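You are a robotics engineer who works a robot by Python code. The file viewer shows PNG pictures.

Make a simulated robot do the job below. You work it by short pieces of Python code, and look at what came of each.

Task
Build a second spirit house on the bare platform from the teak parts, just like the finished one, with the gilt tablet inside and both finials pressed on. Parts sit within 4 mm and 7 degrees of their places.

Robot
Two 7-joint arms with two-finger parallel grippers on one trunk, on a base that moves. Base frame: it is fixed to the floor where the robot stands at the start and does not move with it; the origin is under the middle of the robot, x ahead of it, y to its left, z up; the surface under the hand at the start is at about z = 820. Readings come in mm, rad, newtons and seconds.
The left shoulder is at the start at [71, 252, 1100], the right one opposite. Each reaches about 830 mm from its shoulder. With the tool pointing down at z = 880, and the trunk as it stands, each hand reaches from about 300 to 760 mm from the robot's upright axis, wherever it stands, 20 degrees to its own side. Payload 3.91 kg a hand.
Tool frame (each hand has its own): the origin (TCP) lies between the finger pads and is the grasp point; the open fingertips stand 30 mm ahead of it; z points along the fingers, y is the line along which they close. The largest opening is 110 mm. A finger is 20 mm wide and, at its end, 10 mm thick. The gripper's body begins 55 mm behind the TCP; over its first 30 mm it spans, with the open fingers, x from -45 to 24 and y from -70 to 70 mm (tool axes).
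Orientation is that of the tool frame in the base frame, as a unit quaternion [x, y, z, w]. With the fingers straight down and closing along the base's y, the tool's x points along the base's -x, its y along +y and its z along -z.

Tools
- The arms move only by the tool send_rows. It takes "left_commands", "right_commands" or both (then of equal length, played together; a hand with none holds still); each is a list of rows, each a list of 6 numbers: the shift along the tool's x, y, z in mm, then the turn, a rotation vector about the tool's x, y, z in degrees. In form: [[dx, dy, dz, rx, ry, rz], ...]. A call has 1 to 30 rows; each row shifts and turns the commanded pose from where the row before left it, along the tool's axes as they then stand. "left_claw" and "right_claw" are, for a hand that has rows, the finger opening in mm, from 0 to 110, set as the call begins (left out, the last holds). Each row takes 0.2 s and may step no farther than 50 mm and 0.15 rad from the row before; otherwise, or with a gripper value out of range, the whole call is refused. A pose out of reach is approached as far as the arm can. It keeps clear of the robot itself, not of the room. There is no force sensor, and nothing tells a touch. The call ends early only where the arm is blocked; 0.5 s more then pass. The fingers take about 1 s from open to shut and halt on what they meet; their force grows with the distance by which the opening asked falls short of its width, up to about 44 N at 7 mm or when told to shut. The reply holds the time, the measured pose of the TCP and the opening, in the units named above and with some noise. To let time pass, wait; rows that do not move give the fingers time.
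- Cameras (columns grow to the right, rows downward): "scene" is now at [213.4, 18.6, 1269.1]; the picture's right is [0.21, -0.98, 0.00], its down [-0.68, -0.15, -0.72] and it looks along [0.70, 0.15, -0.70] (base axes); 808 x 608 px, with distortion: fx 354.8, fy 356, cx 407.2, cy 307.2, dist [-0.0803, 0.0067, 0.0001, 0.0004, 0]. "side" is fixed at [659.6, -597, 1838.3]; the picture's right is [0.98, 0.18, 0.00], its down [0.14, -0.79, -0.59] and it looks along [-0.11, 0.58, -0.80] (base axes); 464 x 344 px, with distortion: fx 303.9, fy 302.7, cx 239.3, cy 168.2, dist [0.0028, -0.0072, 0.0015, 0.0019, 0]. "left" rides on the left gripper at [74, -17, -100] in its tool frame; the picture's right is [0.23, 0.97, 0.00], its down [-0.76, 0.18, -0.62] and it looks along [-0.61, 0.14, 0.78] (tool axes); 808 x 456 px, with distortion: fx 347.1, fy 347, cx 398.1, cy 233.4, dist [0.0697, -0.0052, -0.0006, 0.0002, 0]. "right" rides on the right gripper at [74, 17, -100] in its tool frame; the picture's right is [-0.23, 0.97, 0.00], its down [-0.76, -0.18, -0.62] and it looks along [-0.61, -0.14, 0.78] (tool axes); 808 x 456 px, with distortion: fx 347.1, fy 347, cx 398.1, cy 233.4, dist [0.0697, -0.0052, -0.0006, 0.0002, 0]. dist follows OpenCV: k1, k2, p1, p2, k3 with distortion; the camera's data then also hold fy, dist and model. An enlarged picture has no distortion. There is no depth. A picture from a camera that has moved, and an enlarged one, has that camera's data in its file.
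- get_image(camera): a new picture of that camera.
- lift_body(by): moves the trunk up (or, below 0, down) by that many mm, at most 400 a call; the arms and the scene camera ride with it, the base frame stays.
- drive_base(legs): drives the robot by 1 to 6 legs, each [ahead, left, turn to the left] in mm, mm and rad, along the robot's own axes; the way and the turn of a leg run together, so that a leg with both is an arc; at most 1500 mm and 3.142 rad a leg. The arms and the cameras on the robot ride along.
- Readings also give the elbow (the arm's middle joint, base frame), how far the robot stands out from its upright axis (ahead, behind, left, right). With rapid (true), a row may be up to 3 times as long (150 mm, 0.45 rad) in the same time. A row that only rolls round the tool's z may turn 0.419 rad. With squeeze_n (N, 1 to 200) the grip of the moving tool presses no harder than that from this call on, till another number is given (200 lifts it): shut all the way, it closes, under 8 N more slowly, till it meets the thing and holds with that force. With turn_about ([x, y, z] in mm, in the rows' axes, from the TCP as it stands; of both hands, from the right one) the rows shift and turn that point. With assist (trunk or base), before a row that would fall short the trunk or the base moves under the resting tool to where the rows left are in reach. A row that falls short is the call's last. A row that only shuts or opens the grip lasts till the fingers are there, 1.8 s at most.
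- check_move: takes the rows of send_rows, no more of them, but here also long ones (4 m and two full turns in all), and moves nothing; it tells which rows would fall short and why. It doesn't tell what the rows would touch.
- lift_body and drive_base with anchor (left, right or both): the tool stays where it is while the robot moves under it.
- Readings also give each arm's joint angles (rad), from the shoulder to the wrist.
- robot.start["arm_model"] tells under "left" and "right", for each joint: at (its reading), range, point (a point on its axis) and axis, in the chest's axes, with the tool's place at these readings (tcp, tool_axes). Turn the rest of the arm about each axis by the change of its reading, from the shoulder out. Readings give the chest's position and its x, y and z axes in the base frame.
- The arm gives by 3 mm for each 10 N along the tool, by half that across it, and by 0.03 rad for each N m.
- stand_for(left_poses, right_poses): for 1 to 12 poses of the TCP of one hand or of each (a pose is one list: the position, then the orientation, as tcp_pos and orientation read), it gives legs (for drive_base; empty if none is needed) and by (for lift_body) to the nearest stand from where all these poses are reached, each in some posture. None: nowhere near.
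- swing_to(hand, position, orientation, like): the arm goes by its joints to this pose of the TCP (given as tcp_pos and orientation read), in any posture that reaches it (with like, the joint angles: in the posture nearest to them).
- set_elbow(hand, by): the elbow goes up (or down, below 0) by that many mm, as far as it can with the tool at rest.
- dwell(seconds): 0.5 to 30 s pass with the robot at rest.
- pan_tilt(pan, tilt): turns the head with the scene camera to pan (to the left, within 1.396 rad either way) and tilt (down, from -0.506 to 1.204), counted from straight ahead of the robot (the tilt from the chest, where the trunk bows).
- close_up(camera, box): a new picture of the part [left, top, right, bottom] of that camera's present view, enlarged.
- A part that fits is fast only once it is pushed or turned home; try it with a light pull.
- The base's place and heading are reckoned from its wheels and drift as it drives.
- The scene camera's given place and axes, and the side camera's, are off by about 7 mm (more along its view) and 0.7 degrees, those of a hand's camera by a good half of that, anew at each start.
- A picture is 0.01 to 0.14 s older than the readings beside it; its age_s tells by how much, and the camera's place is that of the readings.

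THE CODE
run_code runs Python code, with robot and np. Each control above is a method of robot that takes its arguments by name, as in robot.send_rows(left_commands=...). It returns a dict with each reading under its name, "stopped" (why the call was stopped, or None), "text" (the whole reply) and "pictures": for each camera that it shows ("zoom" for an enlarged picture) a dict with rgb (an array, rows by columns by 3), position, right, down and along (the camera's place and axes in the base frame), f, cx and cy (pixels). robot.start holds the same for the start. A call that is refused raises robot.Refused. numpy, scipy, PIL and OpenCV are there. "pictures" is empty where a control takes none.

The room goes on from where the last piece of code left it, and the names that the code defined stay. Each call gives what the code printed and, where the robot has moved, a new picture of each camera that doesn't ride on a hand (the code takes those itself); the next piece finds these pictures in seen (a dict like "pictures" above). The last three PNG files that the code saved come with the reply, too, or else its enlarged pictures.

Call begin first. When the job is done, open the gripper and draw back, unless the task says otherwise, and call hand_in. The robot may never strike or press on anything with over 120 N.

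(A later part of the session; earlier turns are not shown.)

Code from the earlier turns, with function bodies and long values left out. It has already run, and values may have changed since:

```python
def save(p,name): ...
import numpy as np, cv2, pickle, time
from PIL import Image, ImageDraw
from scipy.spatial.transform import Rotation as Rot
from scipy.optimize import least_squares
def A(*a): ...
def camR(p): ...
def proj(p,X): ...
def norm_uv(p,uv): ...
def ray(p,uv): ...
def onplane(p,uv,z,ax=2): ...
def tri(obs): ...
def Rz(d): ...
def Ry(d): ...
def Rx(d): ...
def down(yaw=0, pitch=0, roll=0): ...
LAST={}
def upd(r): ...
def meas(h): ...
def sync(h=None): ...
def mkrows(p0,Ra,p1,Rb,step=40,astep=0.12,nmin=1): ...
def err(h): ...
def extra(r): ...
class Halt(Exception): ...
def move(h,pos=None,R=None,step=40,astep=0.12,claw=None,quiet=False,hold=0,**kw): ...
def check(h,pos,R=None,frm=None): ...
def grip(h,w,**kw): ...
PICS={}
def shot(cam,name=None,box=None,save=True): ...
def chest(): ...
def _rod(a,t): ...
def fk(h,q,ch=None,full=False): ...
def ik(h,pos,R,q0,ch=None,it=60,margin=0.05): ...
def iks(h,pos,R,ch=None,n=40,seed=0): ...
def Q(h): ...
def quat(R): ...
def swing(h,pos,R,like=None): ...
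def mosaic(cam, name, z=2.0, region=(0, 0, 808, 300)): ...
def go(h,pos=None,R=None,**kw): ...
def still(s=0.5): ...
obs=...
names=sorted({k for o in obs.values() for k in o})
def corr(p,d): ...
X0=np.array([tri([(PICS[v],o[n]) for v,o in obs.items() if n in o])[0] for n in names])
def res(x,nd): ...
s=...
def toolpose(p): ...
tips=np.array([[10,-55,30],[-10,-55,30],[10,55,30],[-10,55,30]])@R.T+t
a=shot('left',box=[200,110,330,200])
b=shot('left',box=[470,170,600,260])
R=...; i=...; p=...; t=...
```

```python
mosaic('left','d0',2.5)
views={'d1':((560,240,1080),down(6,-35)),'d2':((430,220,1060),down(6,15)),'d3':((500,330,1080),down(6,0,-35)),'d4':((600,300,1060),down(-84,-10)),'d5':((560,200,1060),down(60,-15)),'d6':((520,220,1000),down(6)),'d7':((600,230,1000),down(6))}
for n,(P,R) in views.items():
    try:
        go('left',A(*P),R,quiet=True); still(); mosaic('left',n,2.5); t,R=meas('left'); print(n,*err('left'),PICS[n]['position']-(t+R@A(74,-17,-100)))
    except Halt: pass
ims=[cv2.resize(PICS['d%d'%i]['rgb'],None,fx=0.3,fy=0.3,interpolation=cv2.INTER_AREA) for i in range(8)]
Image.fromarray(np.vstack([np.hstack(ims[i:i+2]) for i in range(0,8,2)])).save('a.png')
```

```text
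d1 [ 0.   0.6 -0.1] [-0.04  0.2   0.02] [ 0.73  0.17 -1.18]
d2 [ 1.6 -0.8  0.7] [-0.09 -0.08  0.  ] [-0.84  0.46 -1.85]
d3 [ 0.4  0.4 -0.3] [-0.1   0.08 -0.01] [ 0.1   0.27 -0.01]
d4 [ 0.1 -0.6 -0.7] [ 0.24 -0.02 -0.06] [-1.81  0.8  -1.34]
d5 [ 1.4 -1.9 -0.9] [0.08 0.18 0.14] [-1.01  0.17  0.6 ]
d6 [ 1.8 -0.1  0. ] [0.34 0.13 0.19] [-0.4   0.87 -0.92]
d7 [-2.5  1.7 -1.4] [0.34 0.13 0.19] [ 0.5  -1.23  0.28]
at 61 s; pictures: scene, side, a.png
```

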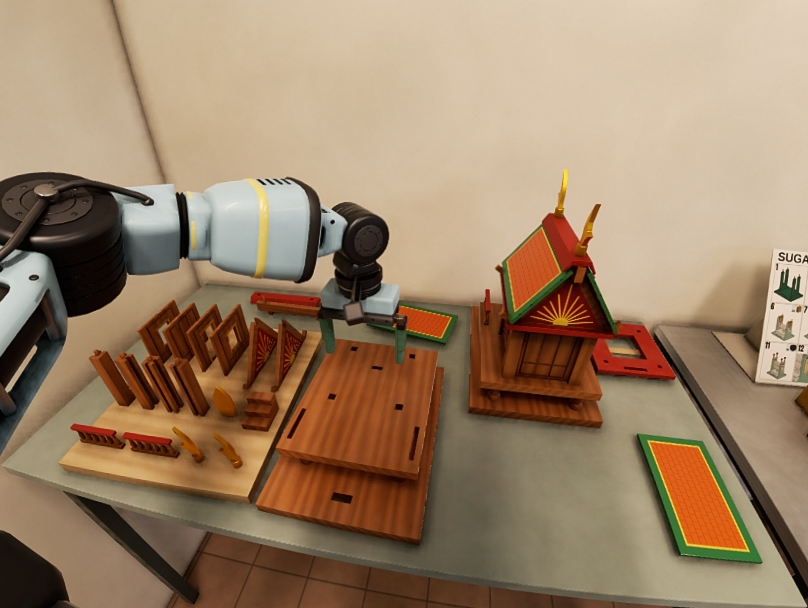

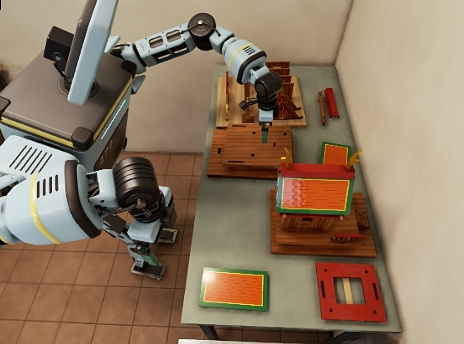

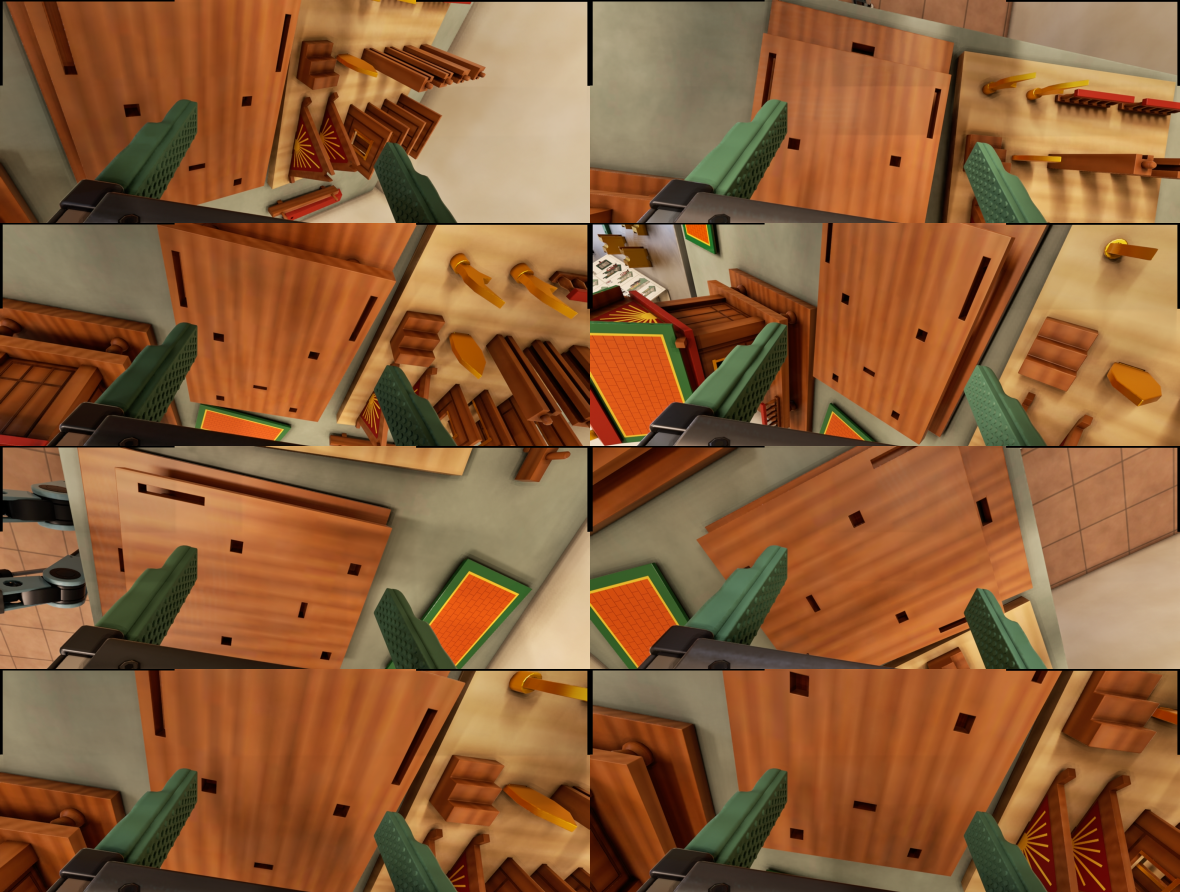

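```python
lib4=r'''
from scipy.ndimage import map_coordinates
MOUNT={'left':A(74,-17,-100),'right':A(74,17,-100)}
def _orth(M):
    u,s,v=np.linalg.svd(M); return u@v
CAMAX={'left':_orth(np.array([[.2276,.9738,0],[-.7611,.1779,-.6238],[-.6075,.1419,.7816]])),
       'right':_orth(np.array([[-.2276,.9738,0],[-.7611,-.1779,-.6238],[-.6075,-.1419,.7816]]))}
def camtool(p):
    # tool pose implied by the picture's given camera pose
    h=p['cam']; R=_orth(camR(p)).T@CAMAX[h]; return p['position']-R@MOUNT[h],R
def corr(p,d):
    q=dict(p); R=camR(p); q['position']=p['position']+R.T@d[:3]
    q['right'],q['down'],q['along']=Rot.from_rotvec(np.radians(d[3:6])).as_matrix()@R
    return q
def boxpts(lo,hi): return np.array([[x,y,z] for x in(lo[0],hi[0]) for y in(lo[1],hi[1]) for z in(lo[2],hi[2])],float)
def gmask(p,pc,w=None):
    m=np.ones(p['rgb'].shape[:2],np.uint8); m[p['rgb'].sum(2)<3]=0
    if p['cam'] in MOUNT:
        t,R=camtool(p); w=(p['state'][p['cam']+'_opening'] if w is None else w)/2
        for b in [boxpts((-11,w-.5,0),(11,w+12,31)),boxpts((-11,w-.5,-60),(11,w+22,8)),boxpts((-11,-w+.5,0),(11,-w-12,31)),boxpts((-11,-w+.5,-60),(11,-w-22,8)),boxpts((-45,-85,-75),(26,85,-52))]:
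            uv=proj(pc,b@R.T+t); cv2.fillConvexPoly(m,cv2.convexHull(np.clip(uv,-2e4,2e4).astype(np.int32)),0)
    return cv2.erode(m,np.ones((7,7),np.uint8))
def loop(P): P=np.array(P,float); return np.stack([P,np.roll(P,-1,0)],1)
def rect(cx,cy,hx,hy,z): return loop([(cx-hx,cy-hy,z),(cx+hx,cy-hy,z),(cx+hx,cy+hy,z),(cx-hx,cy+hy,z)])
def xf(S,t,R): return np.asarray(S,float)@R.T+t
def findedges(p,segs,rad=6,mask=None,sp=10,thr=2.0,vis=None,maxn=25):
    if '_g' not in p: p['_g']=cv2.GaussianBlur(p['rgb'].astype(np.float32),(0,0),0.8)
    im=p['_g']; H,W=im.shape[:2]; I=[];T=[]
    for i,(a,b) in enumerate(segs):
        if min((a-p['position'])@p['along'],(b-p['position'])@p['along'])<10: continue
        uv=proj(p,[a,b]); L=np.linalg.norm(uv[1]-uv[0])
        if L<8: continue
        n=int(np.clip(L/sp,3,maxn)); e=min(0.3,4/L); T+=list(np.linspace(e,1-e,n)); I+=[i]*n
    if not I: return None
    I=np.array(I);T=np.array(T); X=segs[I,0]+(segs[I,1]-segs[I,0])*T[:,None]
    uv=proj(p,X); tg=proj(p,X+(segs[I,1]-segs[I,0])*1e-3)-uv; tg/=np.linalg.norm(tg,axis=1)[:,None]; nr=np.c_[-tg[:,1],tg[:,0]]
    ok=(uv[:,0]>rad+4)&(uv[:,0]<W-rad-5)&(uv[:,1]>rad+4)&(uv[:,1]<H-rad-5)
    if mask is not None: ok[ok]&=mask[uv[ok,1].astype(int),uv[ok,0].astype(int)]>0
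    if vis is not None and ok.any(): ok[ok]&=vis(p['position'],X[ok])
    I,T,uv,tg,nr=I[ok],T[ok],uv[ok],tg[ok],nr[ok]
    if len(I)==0: return None
    s=np.arange(-rad-1,rad+1.01,0.5); P=uv[:,None,None]+nr[:,None,None]*s[None,:,None,None]+tg[:,None,None]*np.array([-2,0,2.])[None,None,:,None]
    pr=np.stack([map_coordinates(im[...,c],[P[...,1],P[...,0]],order=1,mode='nearest').mean(2) for c in range(3)],-1)
    g=np.linalg.norm(pr[:,2:]-pr[:,:-2],axis=2); s=s[1:-1]
    pk=(g[:,1:-1]>=g[:,:-2])&(g[:,1:-1]>=g[:,2:]); sc=np.where(pk,np.sqrt(g[:,1:-1])*np.exp(-0.5*(s[1:-1]/(rad*0.8))**2),0)
    k=sc.argmax(1)+1; ar=np.arange(len(k)); g0,g1,g2=g[ar,k-1],g[ar,k],g[ar,k+1]
    off=s[k]+0.5*np.clip(0.5*(g0-g2)/np.minimum(g0-2*g1+g2,-1e-6),-1,1); ok=(g1>thr)&(sc.max(1)>0)
    return dict(I=I[ok],T=T[ok],uv=(uv+nr*off[:,None])[ok],n=nr[ok],g=g1[ok])
def eres(p,segs,m):
    X=segs[m['I'],0]+(segs[m['I'],1]-segs[m['I'],0])*m['T'][:,None]
    return ((proj(p,X)-m['uv'])*m['n']).sum(1)
def draw(p,segs,name=None,box=None,scale=1,col=(0,255,255),pad=30,rot=False,vis=None):
    segs=np.asarray(segs,float)
    if box=='auto':
        uv=proj(p,segs.reshape(-1,3)); box=[*(uv.min(0)-pad),*(uv.max(0)+pad)]
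    H,W=p['rgb'].shape[:2]; box=box or [0,0,W,H]; l,t,r,b=int(max(0,box[0])),int(max(0,box[1])),int(min(W,box[2])),int(min(H,box[3]))
    im=cv2.resize(np.ascontiguousarray(p['rgb'][t:b,l:r]),None,fx=scale,fy=scale,interpolation=cv2.INTER_CUBIC if scale>1 else cv2.INTER_AREA)
    for a,c in segs:
        if min((a-p['position'])@p['along'],(c-p['position'])@p['along'])<10: continue
        n=int(np.clip(np.linalg.norm(np.diff(proj(p,[a,c]),axis=0))*scale/5,2,200)); X=a+(c-a)*np.linspace(0,1,n)[:,None]
        if vis is not None: X=X[vis(p['position'],X)]
        if len(X)==0: continue
        for u in ((proj(p,X)-[l,t]+.5)*scale-.5):
            if 0<=u[0]<im.shape[1]-1 and 0<=u[1]<im.shape[0]-1: im[int(round(u[1])),int(round(u[0]))]=col
    if rot: im=im[::-1,::-1]
    if name: Image.fromarray(im).save(name)
    return im
def sheet(ims,name,W=1600):
    rows=[];cur=[];w=0
    for im in ims:
        if cur and w+im.shape[1]>W: rows.append(cur);cur=[];w=0
        cur.append(im);w+=im.shape[1]+4
    rows.append(cur); Wd=max(sum(i.shape[1]+4 for i in r) for r in rows); out=np.zeros((sum(max(i.shape[0] for i in r)+4 for r in rows),Wd,3),np.uint8); y=0
    for r in rows:
        x=0
        for i in r: out[y:y+i.shape[0],x:x+i.shape[1]]=i; x+=i.shape[1]+4
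        y+=max(i.shape[0] for i in r)+4
    Image.fromarray(out).save(name)
'''
open('lib4.py','w').write(lib4); exec(lib4)
d6=s.x[:6].copy(); XX=dict(zip(names,s.x[6:].reshape(-1,3)))
o=(XX['FL']+XX['FR']+XX['BL']+XX['BR'])/4; yaw=np.degrees(np.arctan2(*(XX['dBL']-XX['dFL'])[1::-1])); print(o,yaw)
loc=lambda X:(X-o)@Rz(yaw)
for n in XX: print(n,loc(XX[n]))
pc=corr(PICS['c0'],d6); print(loc(onplane(pc,[(893,142),(913,145),(889,307),(870,304),(303,9),(327,12),(367,202),(344,199)],902.3)))
pc=corr(PICS['c1'],d6); print(loc(onplane(pc,[(921,103),(1002,122),(996,158),(917,140)],846)))
pc=corr(PICS['c3'],d6); print(loc(onplane(pc,[(411,247),(1454,262)],846)),loc(onplane(pc,[(1039,142),(1067,166),(1042,198),(1014,174),(1123,412),(1136,424),(1102,458),(1089,446)],902.3)))
for n in ['c0','c3','c5','d1','d3']:
    t,R=toolpose(PICS[n]); print(np.degrees(Rot.from_matrix(R.T@camtool(PICS[n])[1]).as_rotvec()))
```

```text
[624.51 227.45 901.75] 6.984862311643591
BL [64.38 60.92  1.09]
BR [ 67.32 -62.44  -3.31]
FL [-65.66  60.81   0.57]
FR [-66.05 -59.28   1.65]
T [19.4   0.82  0.52]
bFL [-245.31  126.    -55.98]
dBL [ 89.32 110.9    0.36]
dBR [  91.07 -111.02   -1.48]
dFL [-180.83  110.9     0.27]
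dFR [-180.25 -108.83    1.64]
sL [-72.57 220.61 -12.34]
sR [-68.35 173.53 -11.67]
tBR [171.44 177.21 -55.17]
tFR [-238.06  143.13  -54.61]
[[-160.49   93.95    0.55]
 [-160.99  101.07    0.55]
 [-100.4   101.58    0.55]
 [-100.05   94.01    0.55]
 [-160.05 -100.91    0.55]
 [-160.78  -93.43    0.55]
 [ -99.98  -93.47    0.55]
 [ -99.35 -101.56    0.55]]
[[-215.31  -14.93  -55.75]
 [-215.34   16.05  -55.75]
 [-202.6    16.67  -55.75]
 [-202.54  -14.25  -55.75]]
[[-245.35 -125.08  -55.75]
 [ 106.16  124.85  -55.75]] [[-71.55  66.56   0.55]
 [-59.55  66.36   0.55]
 [-59.87  53.69   0.55]
 [-72.11  54.1    0.55]
 [ 16.34  10.19   0.55]
 [ 24.08   9.3    0.55]
 [ 23.58 -10.42   0.55]
 [ 15.63  -9.31   0.55]]
[ 0.05 -0.03  0.02]
[ 0.06 -0.    0.02]
[ 0.03  0.   -0.05]
[-0.07  0.06 -0.03]
[-0.11  0.1   0.24]
at 61 s; pictures: none, as the robot has not moved
```

```python
PN=['x','y','z','yaw','ax','ay','hh','tx','thx','thy','rx','ry','rhx','rhy','xf','xb','hy','bz','bxf','bxb','bhy','sx','shx','shy']
P0=A(624.5,227.5,902,7,65.6,60.3,6.2,19.7,4,9.8,-130.3,97.5,30.3,3.7,-180.5,90,110,-56,-245.3,106,125,-209,6.4,15.5)
def platsegs(P,local=False):
    d=dict(zip(PN,P)); S=[]
    for sx in(-1,1):
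        for sy in(-1,1): S.append(rect(sx*d['ax'],sy*d['ay'],d['hh'],d['hh'],0))
    S.append(rect(d['tx'],0,d['thx'],d['thy'],0))
    for sy in(-1,1): S.append(rect(d['rx'],sy*d['ry'],d['rhx'],d['rhy'],0))
    S.append(rect((d['xf']+d['xb'])/2,0,(d['xb']-d['xf'])/2,d['hy'],0))
    S.append(rect((d['bxf']+d['bxb'])/2,0,(d['bxb']-d['bxf'])/2,d['bhy'],d['bz']))
    S.append(rect(d['sx'],0,d['shx'],d['shy'],d['bz']))
    S=np.concatenate(S)
    return S if local else xf(S,P[:3],Rz(P[3]))
def platvis(P):
    d=dict(zip(PN,P))
    def vis(c,X):
        c=(c-P[:3])@Rz(P[3]); X=(X-P[:3])@Rz(P[3]); ok=np.ones(len(X),bool)
        for z in(0,-16):
            t=(z-c[2])/(X[:,2]-c[2]); Y=c+(X-c)*t[:,None]
            ok&=~((X[:,2]<-20)&(Y[:,0]>d['xf']-3)&(Y[:,0]<d['xb']+3)&(np.abs(Y[:,1])<d['hy']+3))
        return ok
    return vis
V=['c0','c1','c2','c3','c4','c7','c8']+['d%d'%i for i in range(8)]
def viatcp(p):
    t,R=toolpose(p); q=dict(p); q['position']=t+camtool(p)[1]@MOUNT[p['cam']]; return q
# per-view free poses first
P=P0.copy(); D={v:d6.copy() for v in V}; M={}
for rad in(14,8,4,3):
    S=platsegs(P)
    for v in V:
        pc=corr(PICS[v],D[v]); m=findedges(pc,S,rad,gmask(PICS[v],corr(PICS[v],np.zeros(6)),110),vis=platvis(P)); M[v]=m
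        D[v]=least_squares(lambda d:np.r_[eres(corr(PICS[v],d),S,m),(d-d6)*0.05],D[v],loss='cauchy',f_scale=max(0.7,rad/5)).x
    free=[i for i in range(4,len(PN)) if PN[i]!='ay']
    def f(x):
        Pp=P.copy(); Pp[free]=x[:len(free)]; S=platsegs(Pp); return np.concatenate([eres(corr(PICS[v],x[len(free)+6*i:len(free)+6*i+6]),S,M[v]) for i,v in enumerate(V)])
    if rad<=4:
        s2=least_squares(f,np.r_[P[free],np.concatenate([D[v] for v in V])],loss='cauchy',f_scale=0.7,max_nfev=15); P[free]=s2.x[:len(free)]
        for i,v in enumerate(V): D[v]=s2.x[len(free)+6*i:len(free)+6*i+6]
        print(np.median(np.abs(s2.fun)))
print(dict(zip(PN,P.round(2))))
for v in V: print(v,D[v],len(M[v]['I']))
```

```text
0.16240659810310323
0.163895226156152
{'x': np.float64(624.5), 'y': np.float64(227.5), 'z': np.float64(902.0), 'yaw': np.float64(7.0), 'ax': np.float64(65.34), 'ay': np.float64(60.3), 'hh': np.float64(6.31), 'tx': np.float64(20.08), 'thx': np.float64(3.77), 'thy': np.float64(10.33), 'rx': np.float64(-130.65), 'ry': np.float64(97.51), 'rhx': np.float64(30.44), 'rhy': np.float64(3.86), 'xf': np.float64(-180.67), 'xb': np.float64(90.25), 'hy': np.float64(110.53), 'bz': np.float64(-56.07), 'bxf': np.float64(-246.06), 'bxb': np.float64(105.25), 'bhy': np.float64(125.48), 'sx': np.float64(-209.0), 'shx': np.float64(6.38), 'shy': np.float64(15.47)}
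c0 [  0.93   2.54 -13.04   0.1    0.27  -0.03] 221
c1 [ -0.11   2.78 -13.44   0.04   0.25  -0.07] 205
c2 [ -0.27   3.05 -13.41   0.11   0.22  -0.1 ] 181
c3 [  1.43   2.48 -12.98   0.14   0.34  -0.09] 199
c4 [  2.96   3.09 -13.39   0.2    0.46  -0.03] 151
c7 [  2.08   2.51 -14.04   0.13   0.36   0.01] 70
c8 [  0.54   2.57 -13.63   0.26   0.22  -0.06] 91
d0 [  2.03   2.23 -11.87   0.22   0.19  -0.05] 182
d1 [  0.42   1.54 -14.66   0.07   0.39  -0.08] 175
d2 [ -1.17   5.08 -12.11   0.08   0.14  -0.16] 234
d3 [ -3.18   3.53 -13.39   0.1    0.21  -0.01] 228
d4 [  2.4    3.15 -13.92   0.19   0.27  -0.07] 197
d5 [ -1.04   2.66 -13.11   0.12   0.28  -0.09] 185
d6 [ -0.34   3.23 -12.96   0.11   0.36  -0.16] 170
d7 [  0.07   3.02 -11.73   0.21   0.32  -0.09] 146
at 61 s; pictures: none, as the robot has not moved
```

```python
PP=A(624.5,227.5,902,7,65,60,6.27,20,3.75,10.27,-130,97,30.27,3.8,-180,90,110,-55.8,-245,105,125,-208,6.33,15.4)
S=platsegs(PP); TRUE={}
for v in V:
    D[v]=least_squares(lambda d:eres(corr(PICS[v],d),S,M[v]),D[v],loss='cauchy',f_scale=0.7).x
    TRUE[v]=corr(PICS[v],D[v])
def he(x,src,ret=False):
    Rw=Rot.from_rotvec(np.radians(x[9:12])).as_matrix(); out=[]
    for v in V:
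        p=corr(src(PICS[v]),x[:6]); T=TRUE[v]
        pos=Rw@(T['position']-PP[:3])+PP[:3]+x[6:9]; Rt=camR(T)@Rw.T
        e=np.degrees(Rot.from_matrix(_orth(Rt).T@_orth(camR(p))).as_rotvec())
        # error at the TCP
        tc=camtool(p)[0]; et=(p['position']-pos)+np.cross(np.radians(e),tc-pos)
        out.append(np.r_[et,e*5])
    return np.array(out) if ret else np.concatenate(out)
for nm,src in(('cam',lambda p:p),('tcp',viatcp)):
    s3=least_squares(he,np.r_[d6,np.zeros(6)],args=(src,)); C=np.linalg.inv(s3.jac.T@s3.jac)*s3.fun.var()
    print(nm,s3.x,np.sqrt(np.diag(C)),s3.fun.reshape(-1,6).std(0))
    for v,e in zip(V,s3.fun.reshape(-1,6)): print(' ',v,e[:3],e[3:]/5)
```

```text
cam [ 0.39 -0.3  -9.43  0.16  0.37 -0.09 -1.57 -0.42 -3.65 -0.09 -0.02 -0.07] [0.29 0.38 0.49 0.05 0.05 0.05 0.39 0.38 0.57 0.04 0.04 0.05] [0.9  0.71 0.7  0.39 0.41 0.26]
  c0 [0.97 0.07 0.81] [0.   0.   0.06]
  c1 [ 0.74 -0.2   0.24] [-0.06  0.04  0.01]
  c2 [-0.39  0.66  0.18] [0.09 0.04 0.  ]
  c3 [ 0.29 -0.45  0.65] [-0.02 -0.03 -0.05]
  c4 [-1.86 -0.1  -0.08] [-0.1   0.07 -0.08]
  c7 [ 1.42 -0.14 -0.18] [-0.04 -0.06  0.03]
  c8 [0.95 1.25 0.06] [ 0.11 -0.1   0.07]
  d0 [ 1.05 -0.48  0.96] [-0.02 -0.14  0.01]
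  d1 [-0.79 -0.33 -0.06] [-0.15  0.11 -0.04]
  d2 [-0.92  0.52 -0.99] [0.07 0.06 0.06]
  d3 [-0.73  0.35 -1.64] [0.02 0.12 0.05]
  d4 [-0.55  1.05 -0.71] [-0.03 -0.1   0.  ]
  d5 [-0.65 -1.84  0.06] [-0.17  0.06 -0.03]
  d6 [ 0.1  -0.06 -0.27] [-0.07  0.02 -0.11]
  d7 [ 0.36 -0.29  0.99] [-0.03 -0.11 -0.04]
tcp [-0.41  0.64 -9.99  0.14  0.31 -0.1  -1.03 -0.47 -2.47 -0.03  0.   -0.05] [0.24 0.31 0.39 0.04 0.04 0.04 0.32 0.31 0.46 0.03 0.04 0.04] [0.5  0.56 0.73 0.37 0.39 0.26]
  c0 [ 0.66 -0.09 -0.44] [0.02 0.   0.06]
  c1 [0.37 0.4  0.44] [-0.04  0.04  0.01]
  c2 [-0.17  0.31 -0.43] [0.1  0.04 0.01]
  c3 [-0.44 -0.09  0.48] [-0.01  0.02 -0.05]
  c4 [-0.32  0.01 -0.56] [-0.07  0.13 -0.08]
  c7 [ 0.75 -0.07  0.03] [-0.03 -0.07  0.03]
  c8 [-0.28 -0.05  0.87] [ 0.13 -0.1   0.06]
  d0 [ 0.26  0.61 -0.65] [-0.   -0.13  0.  ]
  d1 [-0.93 -0.76  0.41] [-0.14  0.11 -0.01]
  d2 [-0.23 -0.02  0.96] [0.1  0.06 0.05]
  d3 [-0.76  0.82 -1.8 ] [0.04 0.11 0.06]
  d4 [ 0.11 -0.14  0.19] [ 0.   -0.02  0.01]
  d5 [ 0.52 -0.98 -0.72] [-0.11  0.03 -0.02]
  d6 [ 0.55 -0.95  0.56] [-0.05  0.02 -0.12]
  d7 [-0.08  0.99  0.67] [-0.01 -0.12 -0.05]
at 61 s; pictures: none, as the robot has not moved
```

```python
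def avgp(p):
    t,R=toolpose(p); q=dict(p); q['position']=0.35*p['position']+0.65*(t+camtool(p)[1]@MOUNT[p['cam']]); return q
s3=least_squares(he,np.r_[d6,np.zeros(6)],args=(avgp,)); print(s3.x,s3.fun.reshape(-1,6).std(0))
DM={'left':s3.x[:6].copy()}
PL=PP.copy(); PL[:3]+=s3.x[6:9]; PL[3]+=s3.x[11]; print(PL[:4])
def cal(p): return corr(avgp(p),DM[p['cam']])
def intool(p):
    # calibrated camera in the tool frame
    h=p['cam']; q=dict(p); q['position']=MOUNT[h].copy(); q['right'],q['down'],q['along']=CAMAX[h]; return corr(q,DM[h])
ims=[]
go('left',A(560,230,1020),down(7))
for w in(110,60,20,0):
    grip('left',w); still(); p=shot('left','f%d'%w,box=[230,90,560,276],save=False); w=LAST['left_opening']/2
    q=intool(p); S=np.concatenate([loop([(10,s*w,30),(-10,s*w,30),(-10,s*w,-30),(10,s*w,-30)]) for s in(-1,1)])
    ims.append(draw(q,S)); print(p['f'],p['cx'],p['cy'])
sheet(ims,'a.png',1700)
```

```text
[-0.13  0.31 -9.79  0.15  0.33 -0.1  -1.22 -0.45 -2.88 -0.05 -0.   -0.06] [0.56 0.5  0.58 0.38 0.39 0.26]
[623.28 227.05 899.12   6.94]
left at [ 559.9  229.3 1017.4] err [-0.1 -0.7 -2.6] [ 0.23  0.01 -0.  ] open 110.0 left joints allow a turn about the tool's z of: [3.84, -2.269]
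left opening 110.0 err [-0.1 -0.5 -2.3] [ 0.11  0.01 -0.  ] left joints allow a turn about the tool's z of: [3.84, -2.269]
857.5 411.4 350.0
left opening 60.0 err [-0.2 -0.6 -2.3] [ 0.22  0.13 -0.  ] left joints allow a turn about the tool's z of: [3.84, -2.269]
857.5 411.4 350.0
left opening 20.1 err [-0.2 -0.6 -2.3] [ 0.22  0.13 -0.  ] left joints allow a turn about the tool's z of: [3.84, -2.269]
857.5 411.4 350.0
left opening 0.0 err [-0.2 -0.6 -2.3] [ 0.22  0.13 -0.  ] left joints allow a turn about the tool's z of: [3.84, -2.269]
857.5 411.4 350.0
at 66 s; pictures: scene, side, a.png
```

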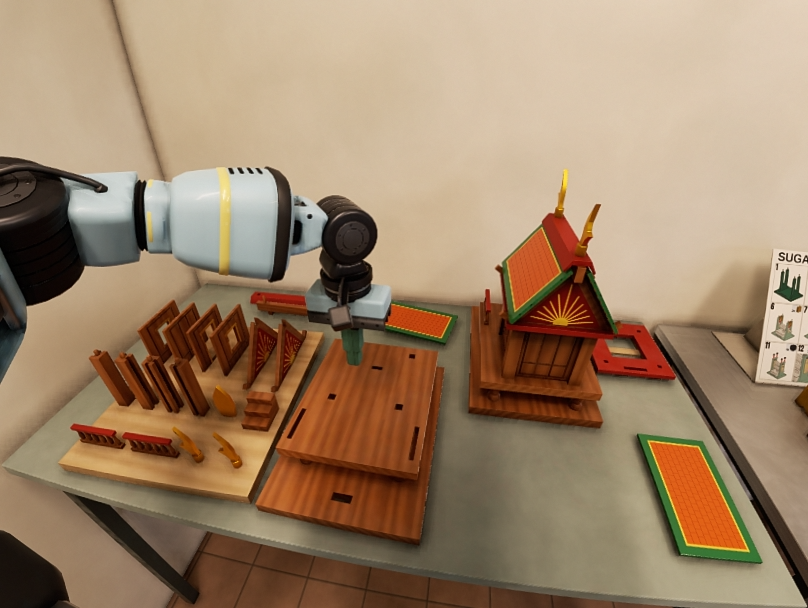

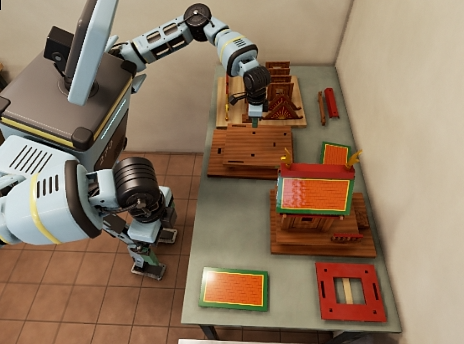

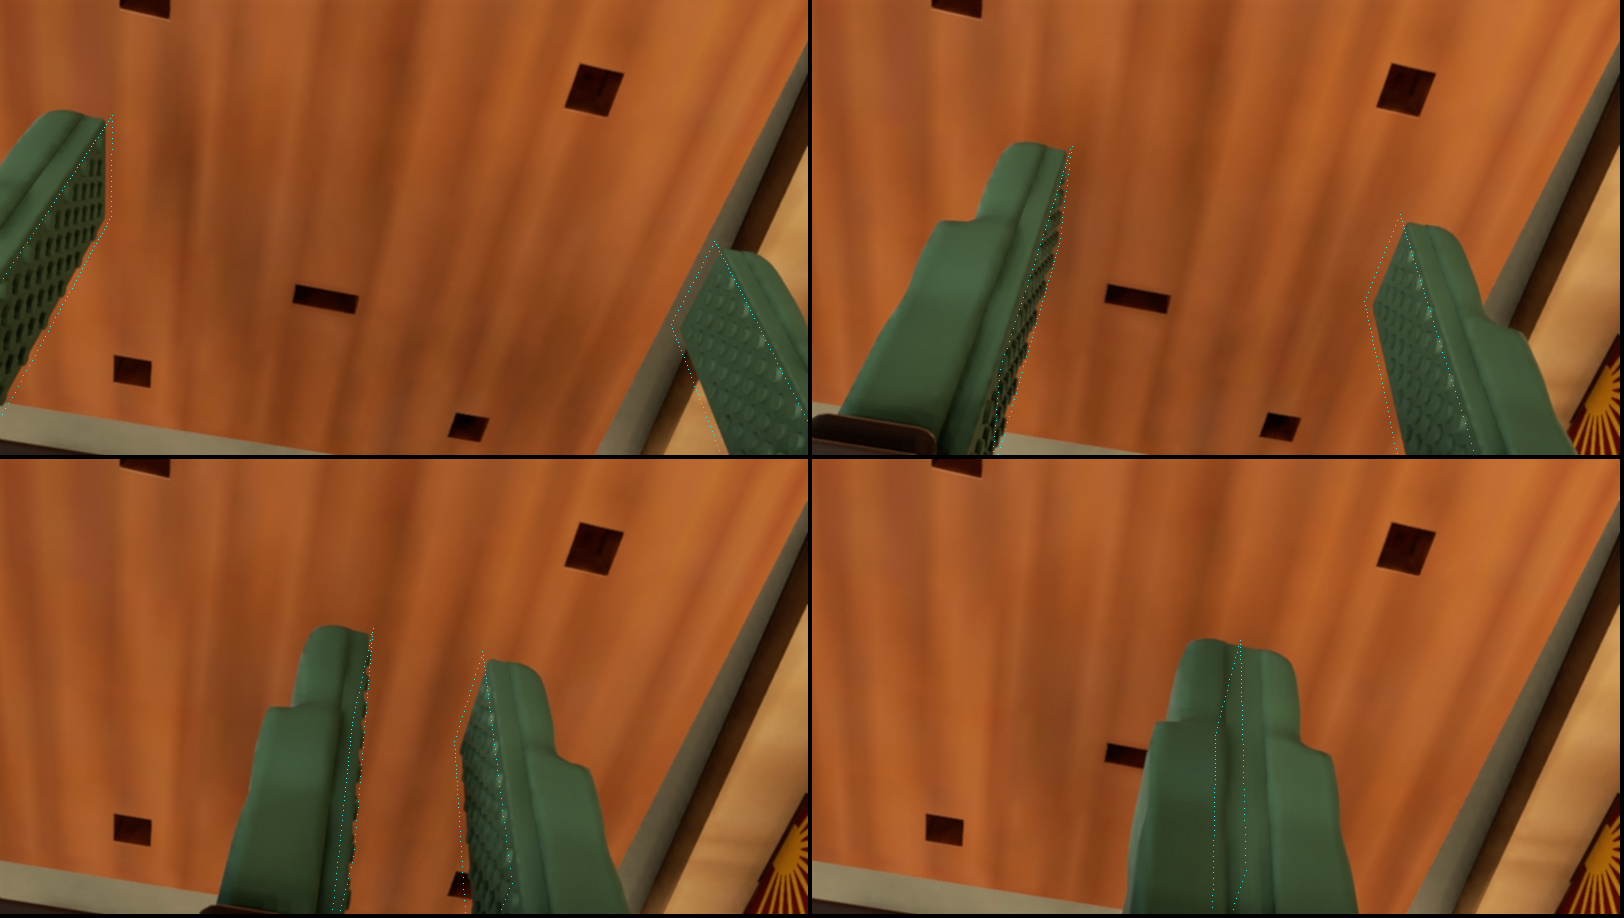

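```python
CP={v:cal(PICS[v]) for v in PICS if v[0] in 'cd'}
tb=tri([(CP['c0'],(948,695)),(CP['c3'],(1662,254)),(CP['c4'],(1412,443)),(CP['c5'],(1096,690)),(CP['c7'],(676,643))]);tf=tri([(CP['c1'],(1342,135)),(CP['c4'],(535,101))]); print(tb,tf)
TY=np.degrees(np.arctan2(*(tb[0]-tf[0])[1::-1])); TO=tf[0].copy(); TO[2]=(tb[0][2]+tf[0][2])/2; print(TY,TO)
tl=lambda X:(X-TO)@Rz(TY)
def T(name,**o):
    X,e=tri([(CP[v],uv) for v,uv in o.items()]); print(name,tl(X),e.max().round(1)); return X
print('tray',tl(onplane(CP['c5'],(1620,159),TO[2])),tl(onplane(CP['c8'],(1627,23),TO[2])))
T('P1 fr',c7=(1087,99),c6=(585,284),c8=(1003,457),c0=(1451,455));T('P1 bl',c7=(1149,193),c8=(1066,516))
T('P2 fr',c7=(1285,127),c6=(775,307),c8=(1174,475));T('P2 bl',c7=(1337,219),c6=(841,378),c8=(1222,532))
T('P3 fr',c7=(1475,152),c6=(952,328));T('P3 bl',c7=(1515,243),c6=(1015,397))
T('P4 fr',c7=(1657,180),c6=(1131,349),c8=(1498,511));T('P4 bl',c7=(1689,266),c6=(1183,416),c8=(1522,566))
T('P2 pin',c7=(1320,176),c6=(804,353),c5=(840,215),c8=(1206,516))
T('W1 f',c7=(1051,447),c6=(672,537),c8=(993,653),c5=(1018,467));T('W1 fl',c7=(1068,449),c6=(688,539),c5=(1024,459));T('W1 b',c7=(1005,711),c5=(1252,594))
T('W2 f',c7=(1197,476),c6=(811,561),c8=(1118,673),c5=(1119,356));T('W2 b',c7=(1137,711),c5=(1346,493))
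T('W3 f',c6=(946,572),c8=(1241,684),c5=(1228,209));T('W3 b',c7=(1264,722),c5=(1466,379),c6=(926,726))
T('W4 f',c7=(1491,494),c6=(1081,575));T('W4 b',c5=(1620,247),c4=(1803,95))
T('G1 top f',c7=(689,546),c4=(1324,408),c5=(963,722),c0=(1043,698));T('G1 top b',c7=(691,583),c4=(1361,424),c5=(991,732))
T('G2 top f',c7=(857,563),c4=(1451,237),c5=(1037,642));T('G2 top b',c7=(853,598),c4=(1488,257),c5=(1064,652))
T('G1 hook f',c7=(739,258),c4=(1058,216),c8=(737,441));T('G1 hook b',c7=(739,640),c4=(1451,385),c5=(1112,663))
T('R1 a',c8=(1042,100),c0=(1455,123),c1=(1696,333));T('R1 b',c8=(1287,168),c0=(1679,185),c1=(1898,387))
T('R2 a',c8=(1348,144),c0=(1728,165));T('R2 b',c8=(1578,209),c0=(1935,223))
T('tablet',c7=(919,114),c8=(883,402),c6=(497,246),c0=(1278,403))
T('steps',c7=(668,161),c8=(671,394),c4=(970,263));T('steps',c7=(801,179),c8=(786,407),c4=(1016,134));T('steps f',c8=(680,241),c4=(841,188),c6=(307,91))
T('F1 tip',c8=(741,113),c0=(1232,140),c1=(1516,375),c2=(1684,149));T('F2 tip',c8=(971,146),c0=(1438,170),c1=(1704,399),c2=(1898,180));
```

```text
(array([773.09, 422.74, 842.33]), array([0.58, 0.34, 0.74, 0.24, 0.4 ])) (array([371.56, 340.1 , 843.19]), array([0.13, 0.13]))
11.629176794216708 [371.56 340.1  842.76]
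tray [[409.16 360.03   0.  ]] [[ -2.33 358.97   0.  ]]
P1 fr [133.57 150.16 124.6 ] 2.7
P1 bl [154.91 173.   123.22] 0.1
P2 fr [134.02 207.08 122.45] 1.1
P2 bl [154.68 229.   123.86] 0.8
P3 fr [132.84 262.35 125.85] 0.2
P3 bl [154.77 285.62 123.69] 0.3
P4 fr [132.99 319.34 124.73] 0.5
P4 bl [154.83 341.99 123.52] 0.8
P2 pin [143.75 217.79 131.54] 0.5
W1 f [241.77 161.23 103.29] 1.2
W1 fl [240.42 167.68 106.07] 1.6
W1 b [356.49 161.5  106.09] 0.2
W2 f [246.87 216.32 103.32] 1.1
W2 b [352.77 217.   104.96] 0.4
W3 f [246.79 271.81 102.42] 0.7
W3 b [355.76 273.54  97.35] 5.3
W4 f [241.33 327.58 103.37] 0.3
W4 b [ 1957.78   484.74 -1850.6 ] 61.0
G1 top f [292.91  35.22 107.49] 1.1
G1 top b [307.34  36.24 108.74] 0.1
G2 top f [291.49  97.38 111.62] 0.8
G2 top b [306.98  96.61 109.4 ] 0.6
G1 hook f [203.11  37.1   18.4 ] 3.5
G1 hook b [392.58  36.46  17.31] 0.5
R1 a [ 44.04 149.23  36.86] 1.0
R1 b [ 52.85 238.5   43.25] 0.8
R2 a [ 44.83 261.19  32.57] 1.1
R2 b [ 53.88 351.56  37.67] 0.8
tablet [143.81 104.77  77.38] 0.4
steps [171.83  14.76  38.33] 1.1
steps [171.07  62.98  39.57] 0.9
steps f [117.52  15.17  12.35] 1.2
F1 tip [51.79 55.93 81.6 ] 1.3
F2 tip [ 51.84 126.09  81.96] 1.2
at 66 s; pictures: none, as the robot has not moved
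```

```python
def ortho(p,O,U,Vv,ur,vr,s=4,grid=10):
    u=np.arange(ur[0],ur[1],1/s); v=np.arange(vr[1],vr[0],-1/s)
    X=O+u[None,:,None]*U+v[:,None,None]*Vv
    uv=proj(p,X.reshape(-1,3)).reshape(len(v),len(u),2).astype(np.float32)
    im=cv2.remap(p['rgb'],uv[...,0],uv[...,1],cv2.INTER_CUBIC)
    im=(255*(im/255.)**0.7).astype(np.uint8)
    if grid:
        for a in np.arange(np.ceil(ur[0]/grid)*grid,ur[1],grid):
            for b in np.arange(np.ceil(vr[0]/grid)*grid,vr[1],grid):
                x,y=int(round((a-ur[0])*s)),int(round((vr[1]-b)*s)); cv2.circle(im,(x,y),1,(0,255,255) if (a and b) else (255,255,255),-1)
        for a in np.arange(np.ceil(ur[0]/grid/2)*grid*2,ur[1],grid*2): cv2.putText(im,'%d'%a,(int((a-ur[0])*s)-8,im.shape[0]-3),0,0.35,(255,255,255),1)
        for b in np.arange(np.ceil(vr[0]/grid/2)*grid*2,vr[1],grid*2): cv2.putText(im,'%d'%b,(0,int((vr[1]-b)*s)+4),0,0.35,(255,255,255),1)
    return im
RT=Rz(TY); tw=lambda *a: TO+RT@A(*a); ex,ey,ez=RT.T
go('left',A(600,270,1020),down(97,20),claw=110); still(); CP['e0']=cal(mosaic('left','e0',3))
go('left',A(400,470,980),down(12,25)); still(); CP['e1']=cal(mosaic('left','e1',3))
ims=[ortho(CP['e0'],tw(299.5,36,0),ex,ez,(-110,110),(-10,125),4),ortho(CP['e1'],tw(45,40,0),ey,ez,(-25,115),(-10,95),5),ortho(CP['e1'],tw(141,105,0),ey,ez,(-30,30),(-10,90),5),ortho(CP['e1'],tw(45,194,0),ey,ez,(-55,55),(-10,55),5)]
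sheet(ims,'a.png',1700)
sheet([cv2.resize(PICS[n]['rgb'],None,fx=0.5,fy=0.5,interpolation=cv2.INTER_AREA)[::-1,::-1] for n in('e0','e1')],'b.png',1300)
```

```text
left at [ 599.2  270.  1018.4] err [-0.8  0.  -1.6] [0.46 0.17 0.1 ] open 110.0 left joints allow a turn about the tool's z of: [5.411, -0.698]
left at [399.7 468.5 980.3] err [-0.3 -1.5  0.3] [0.14 0.16 0.03] open 110.0 left joints allow a turn about the tool's z of: [3.84, -2.094]
at 73 s; pictures: scene, side, a.png, b.png
```

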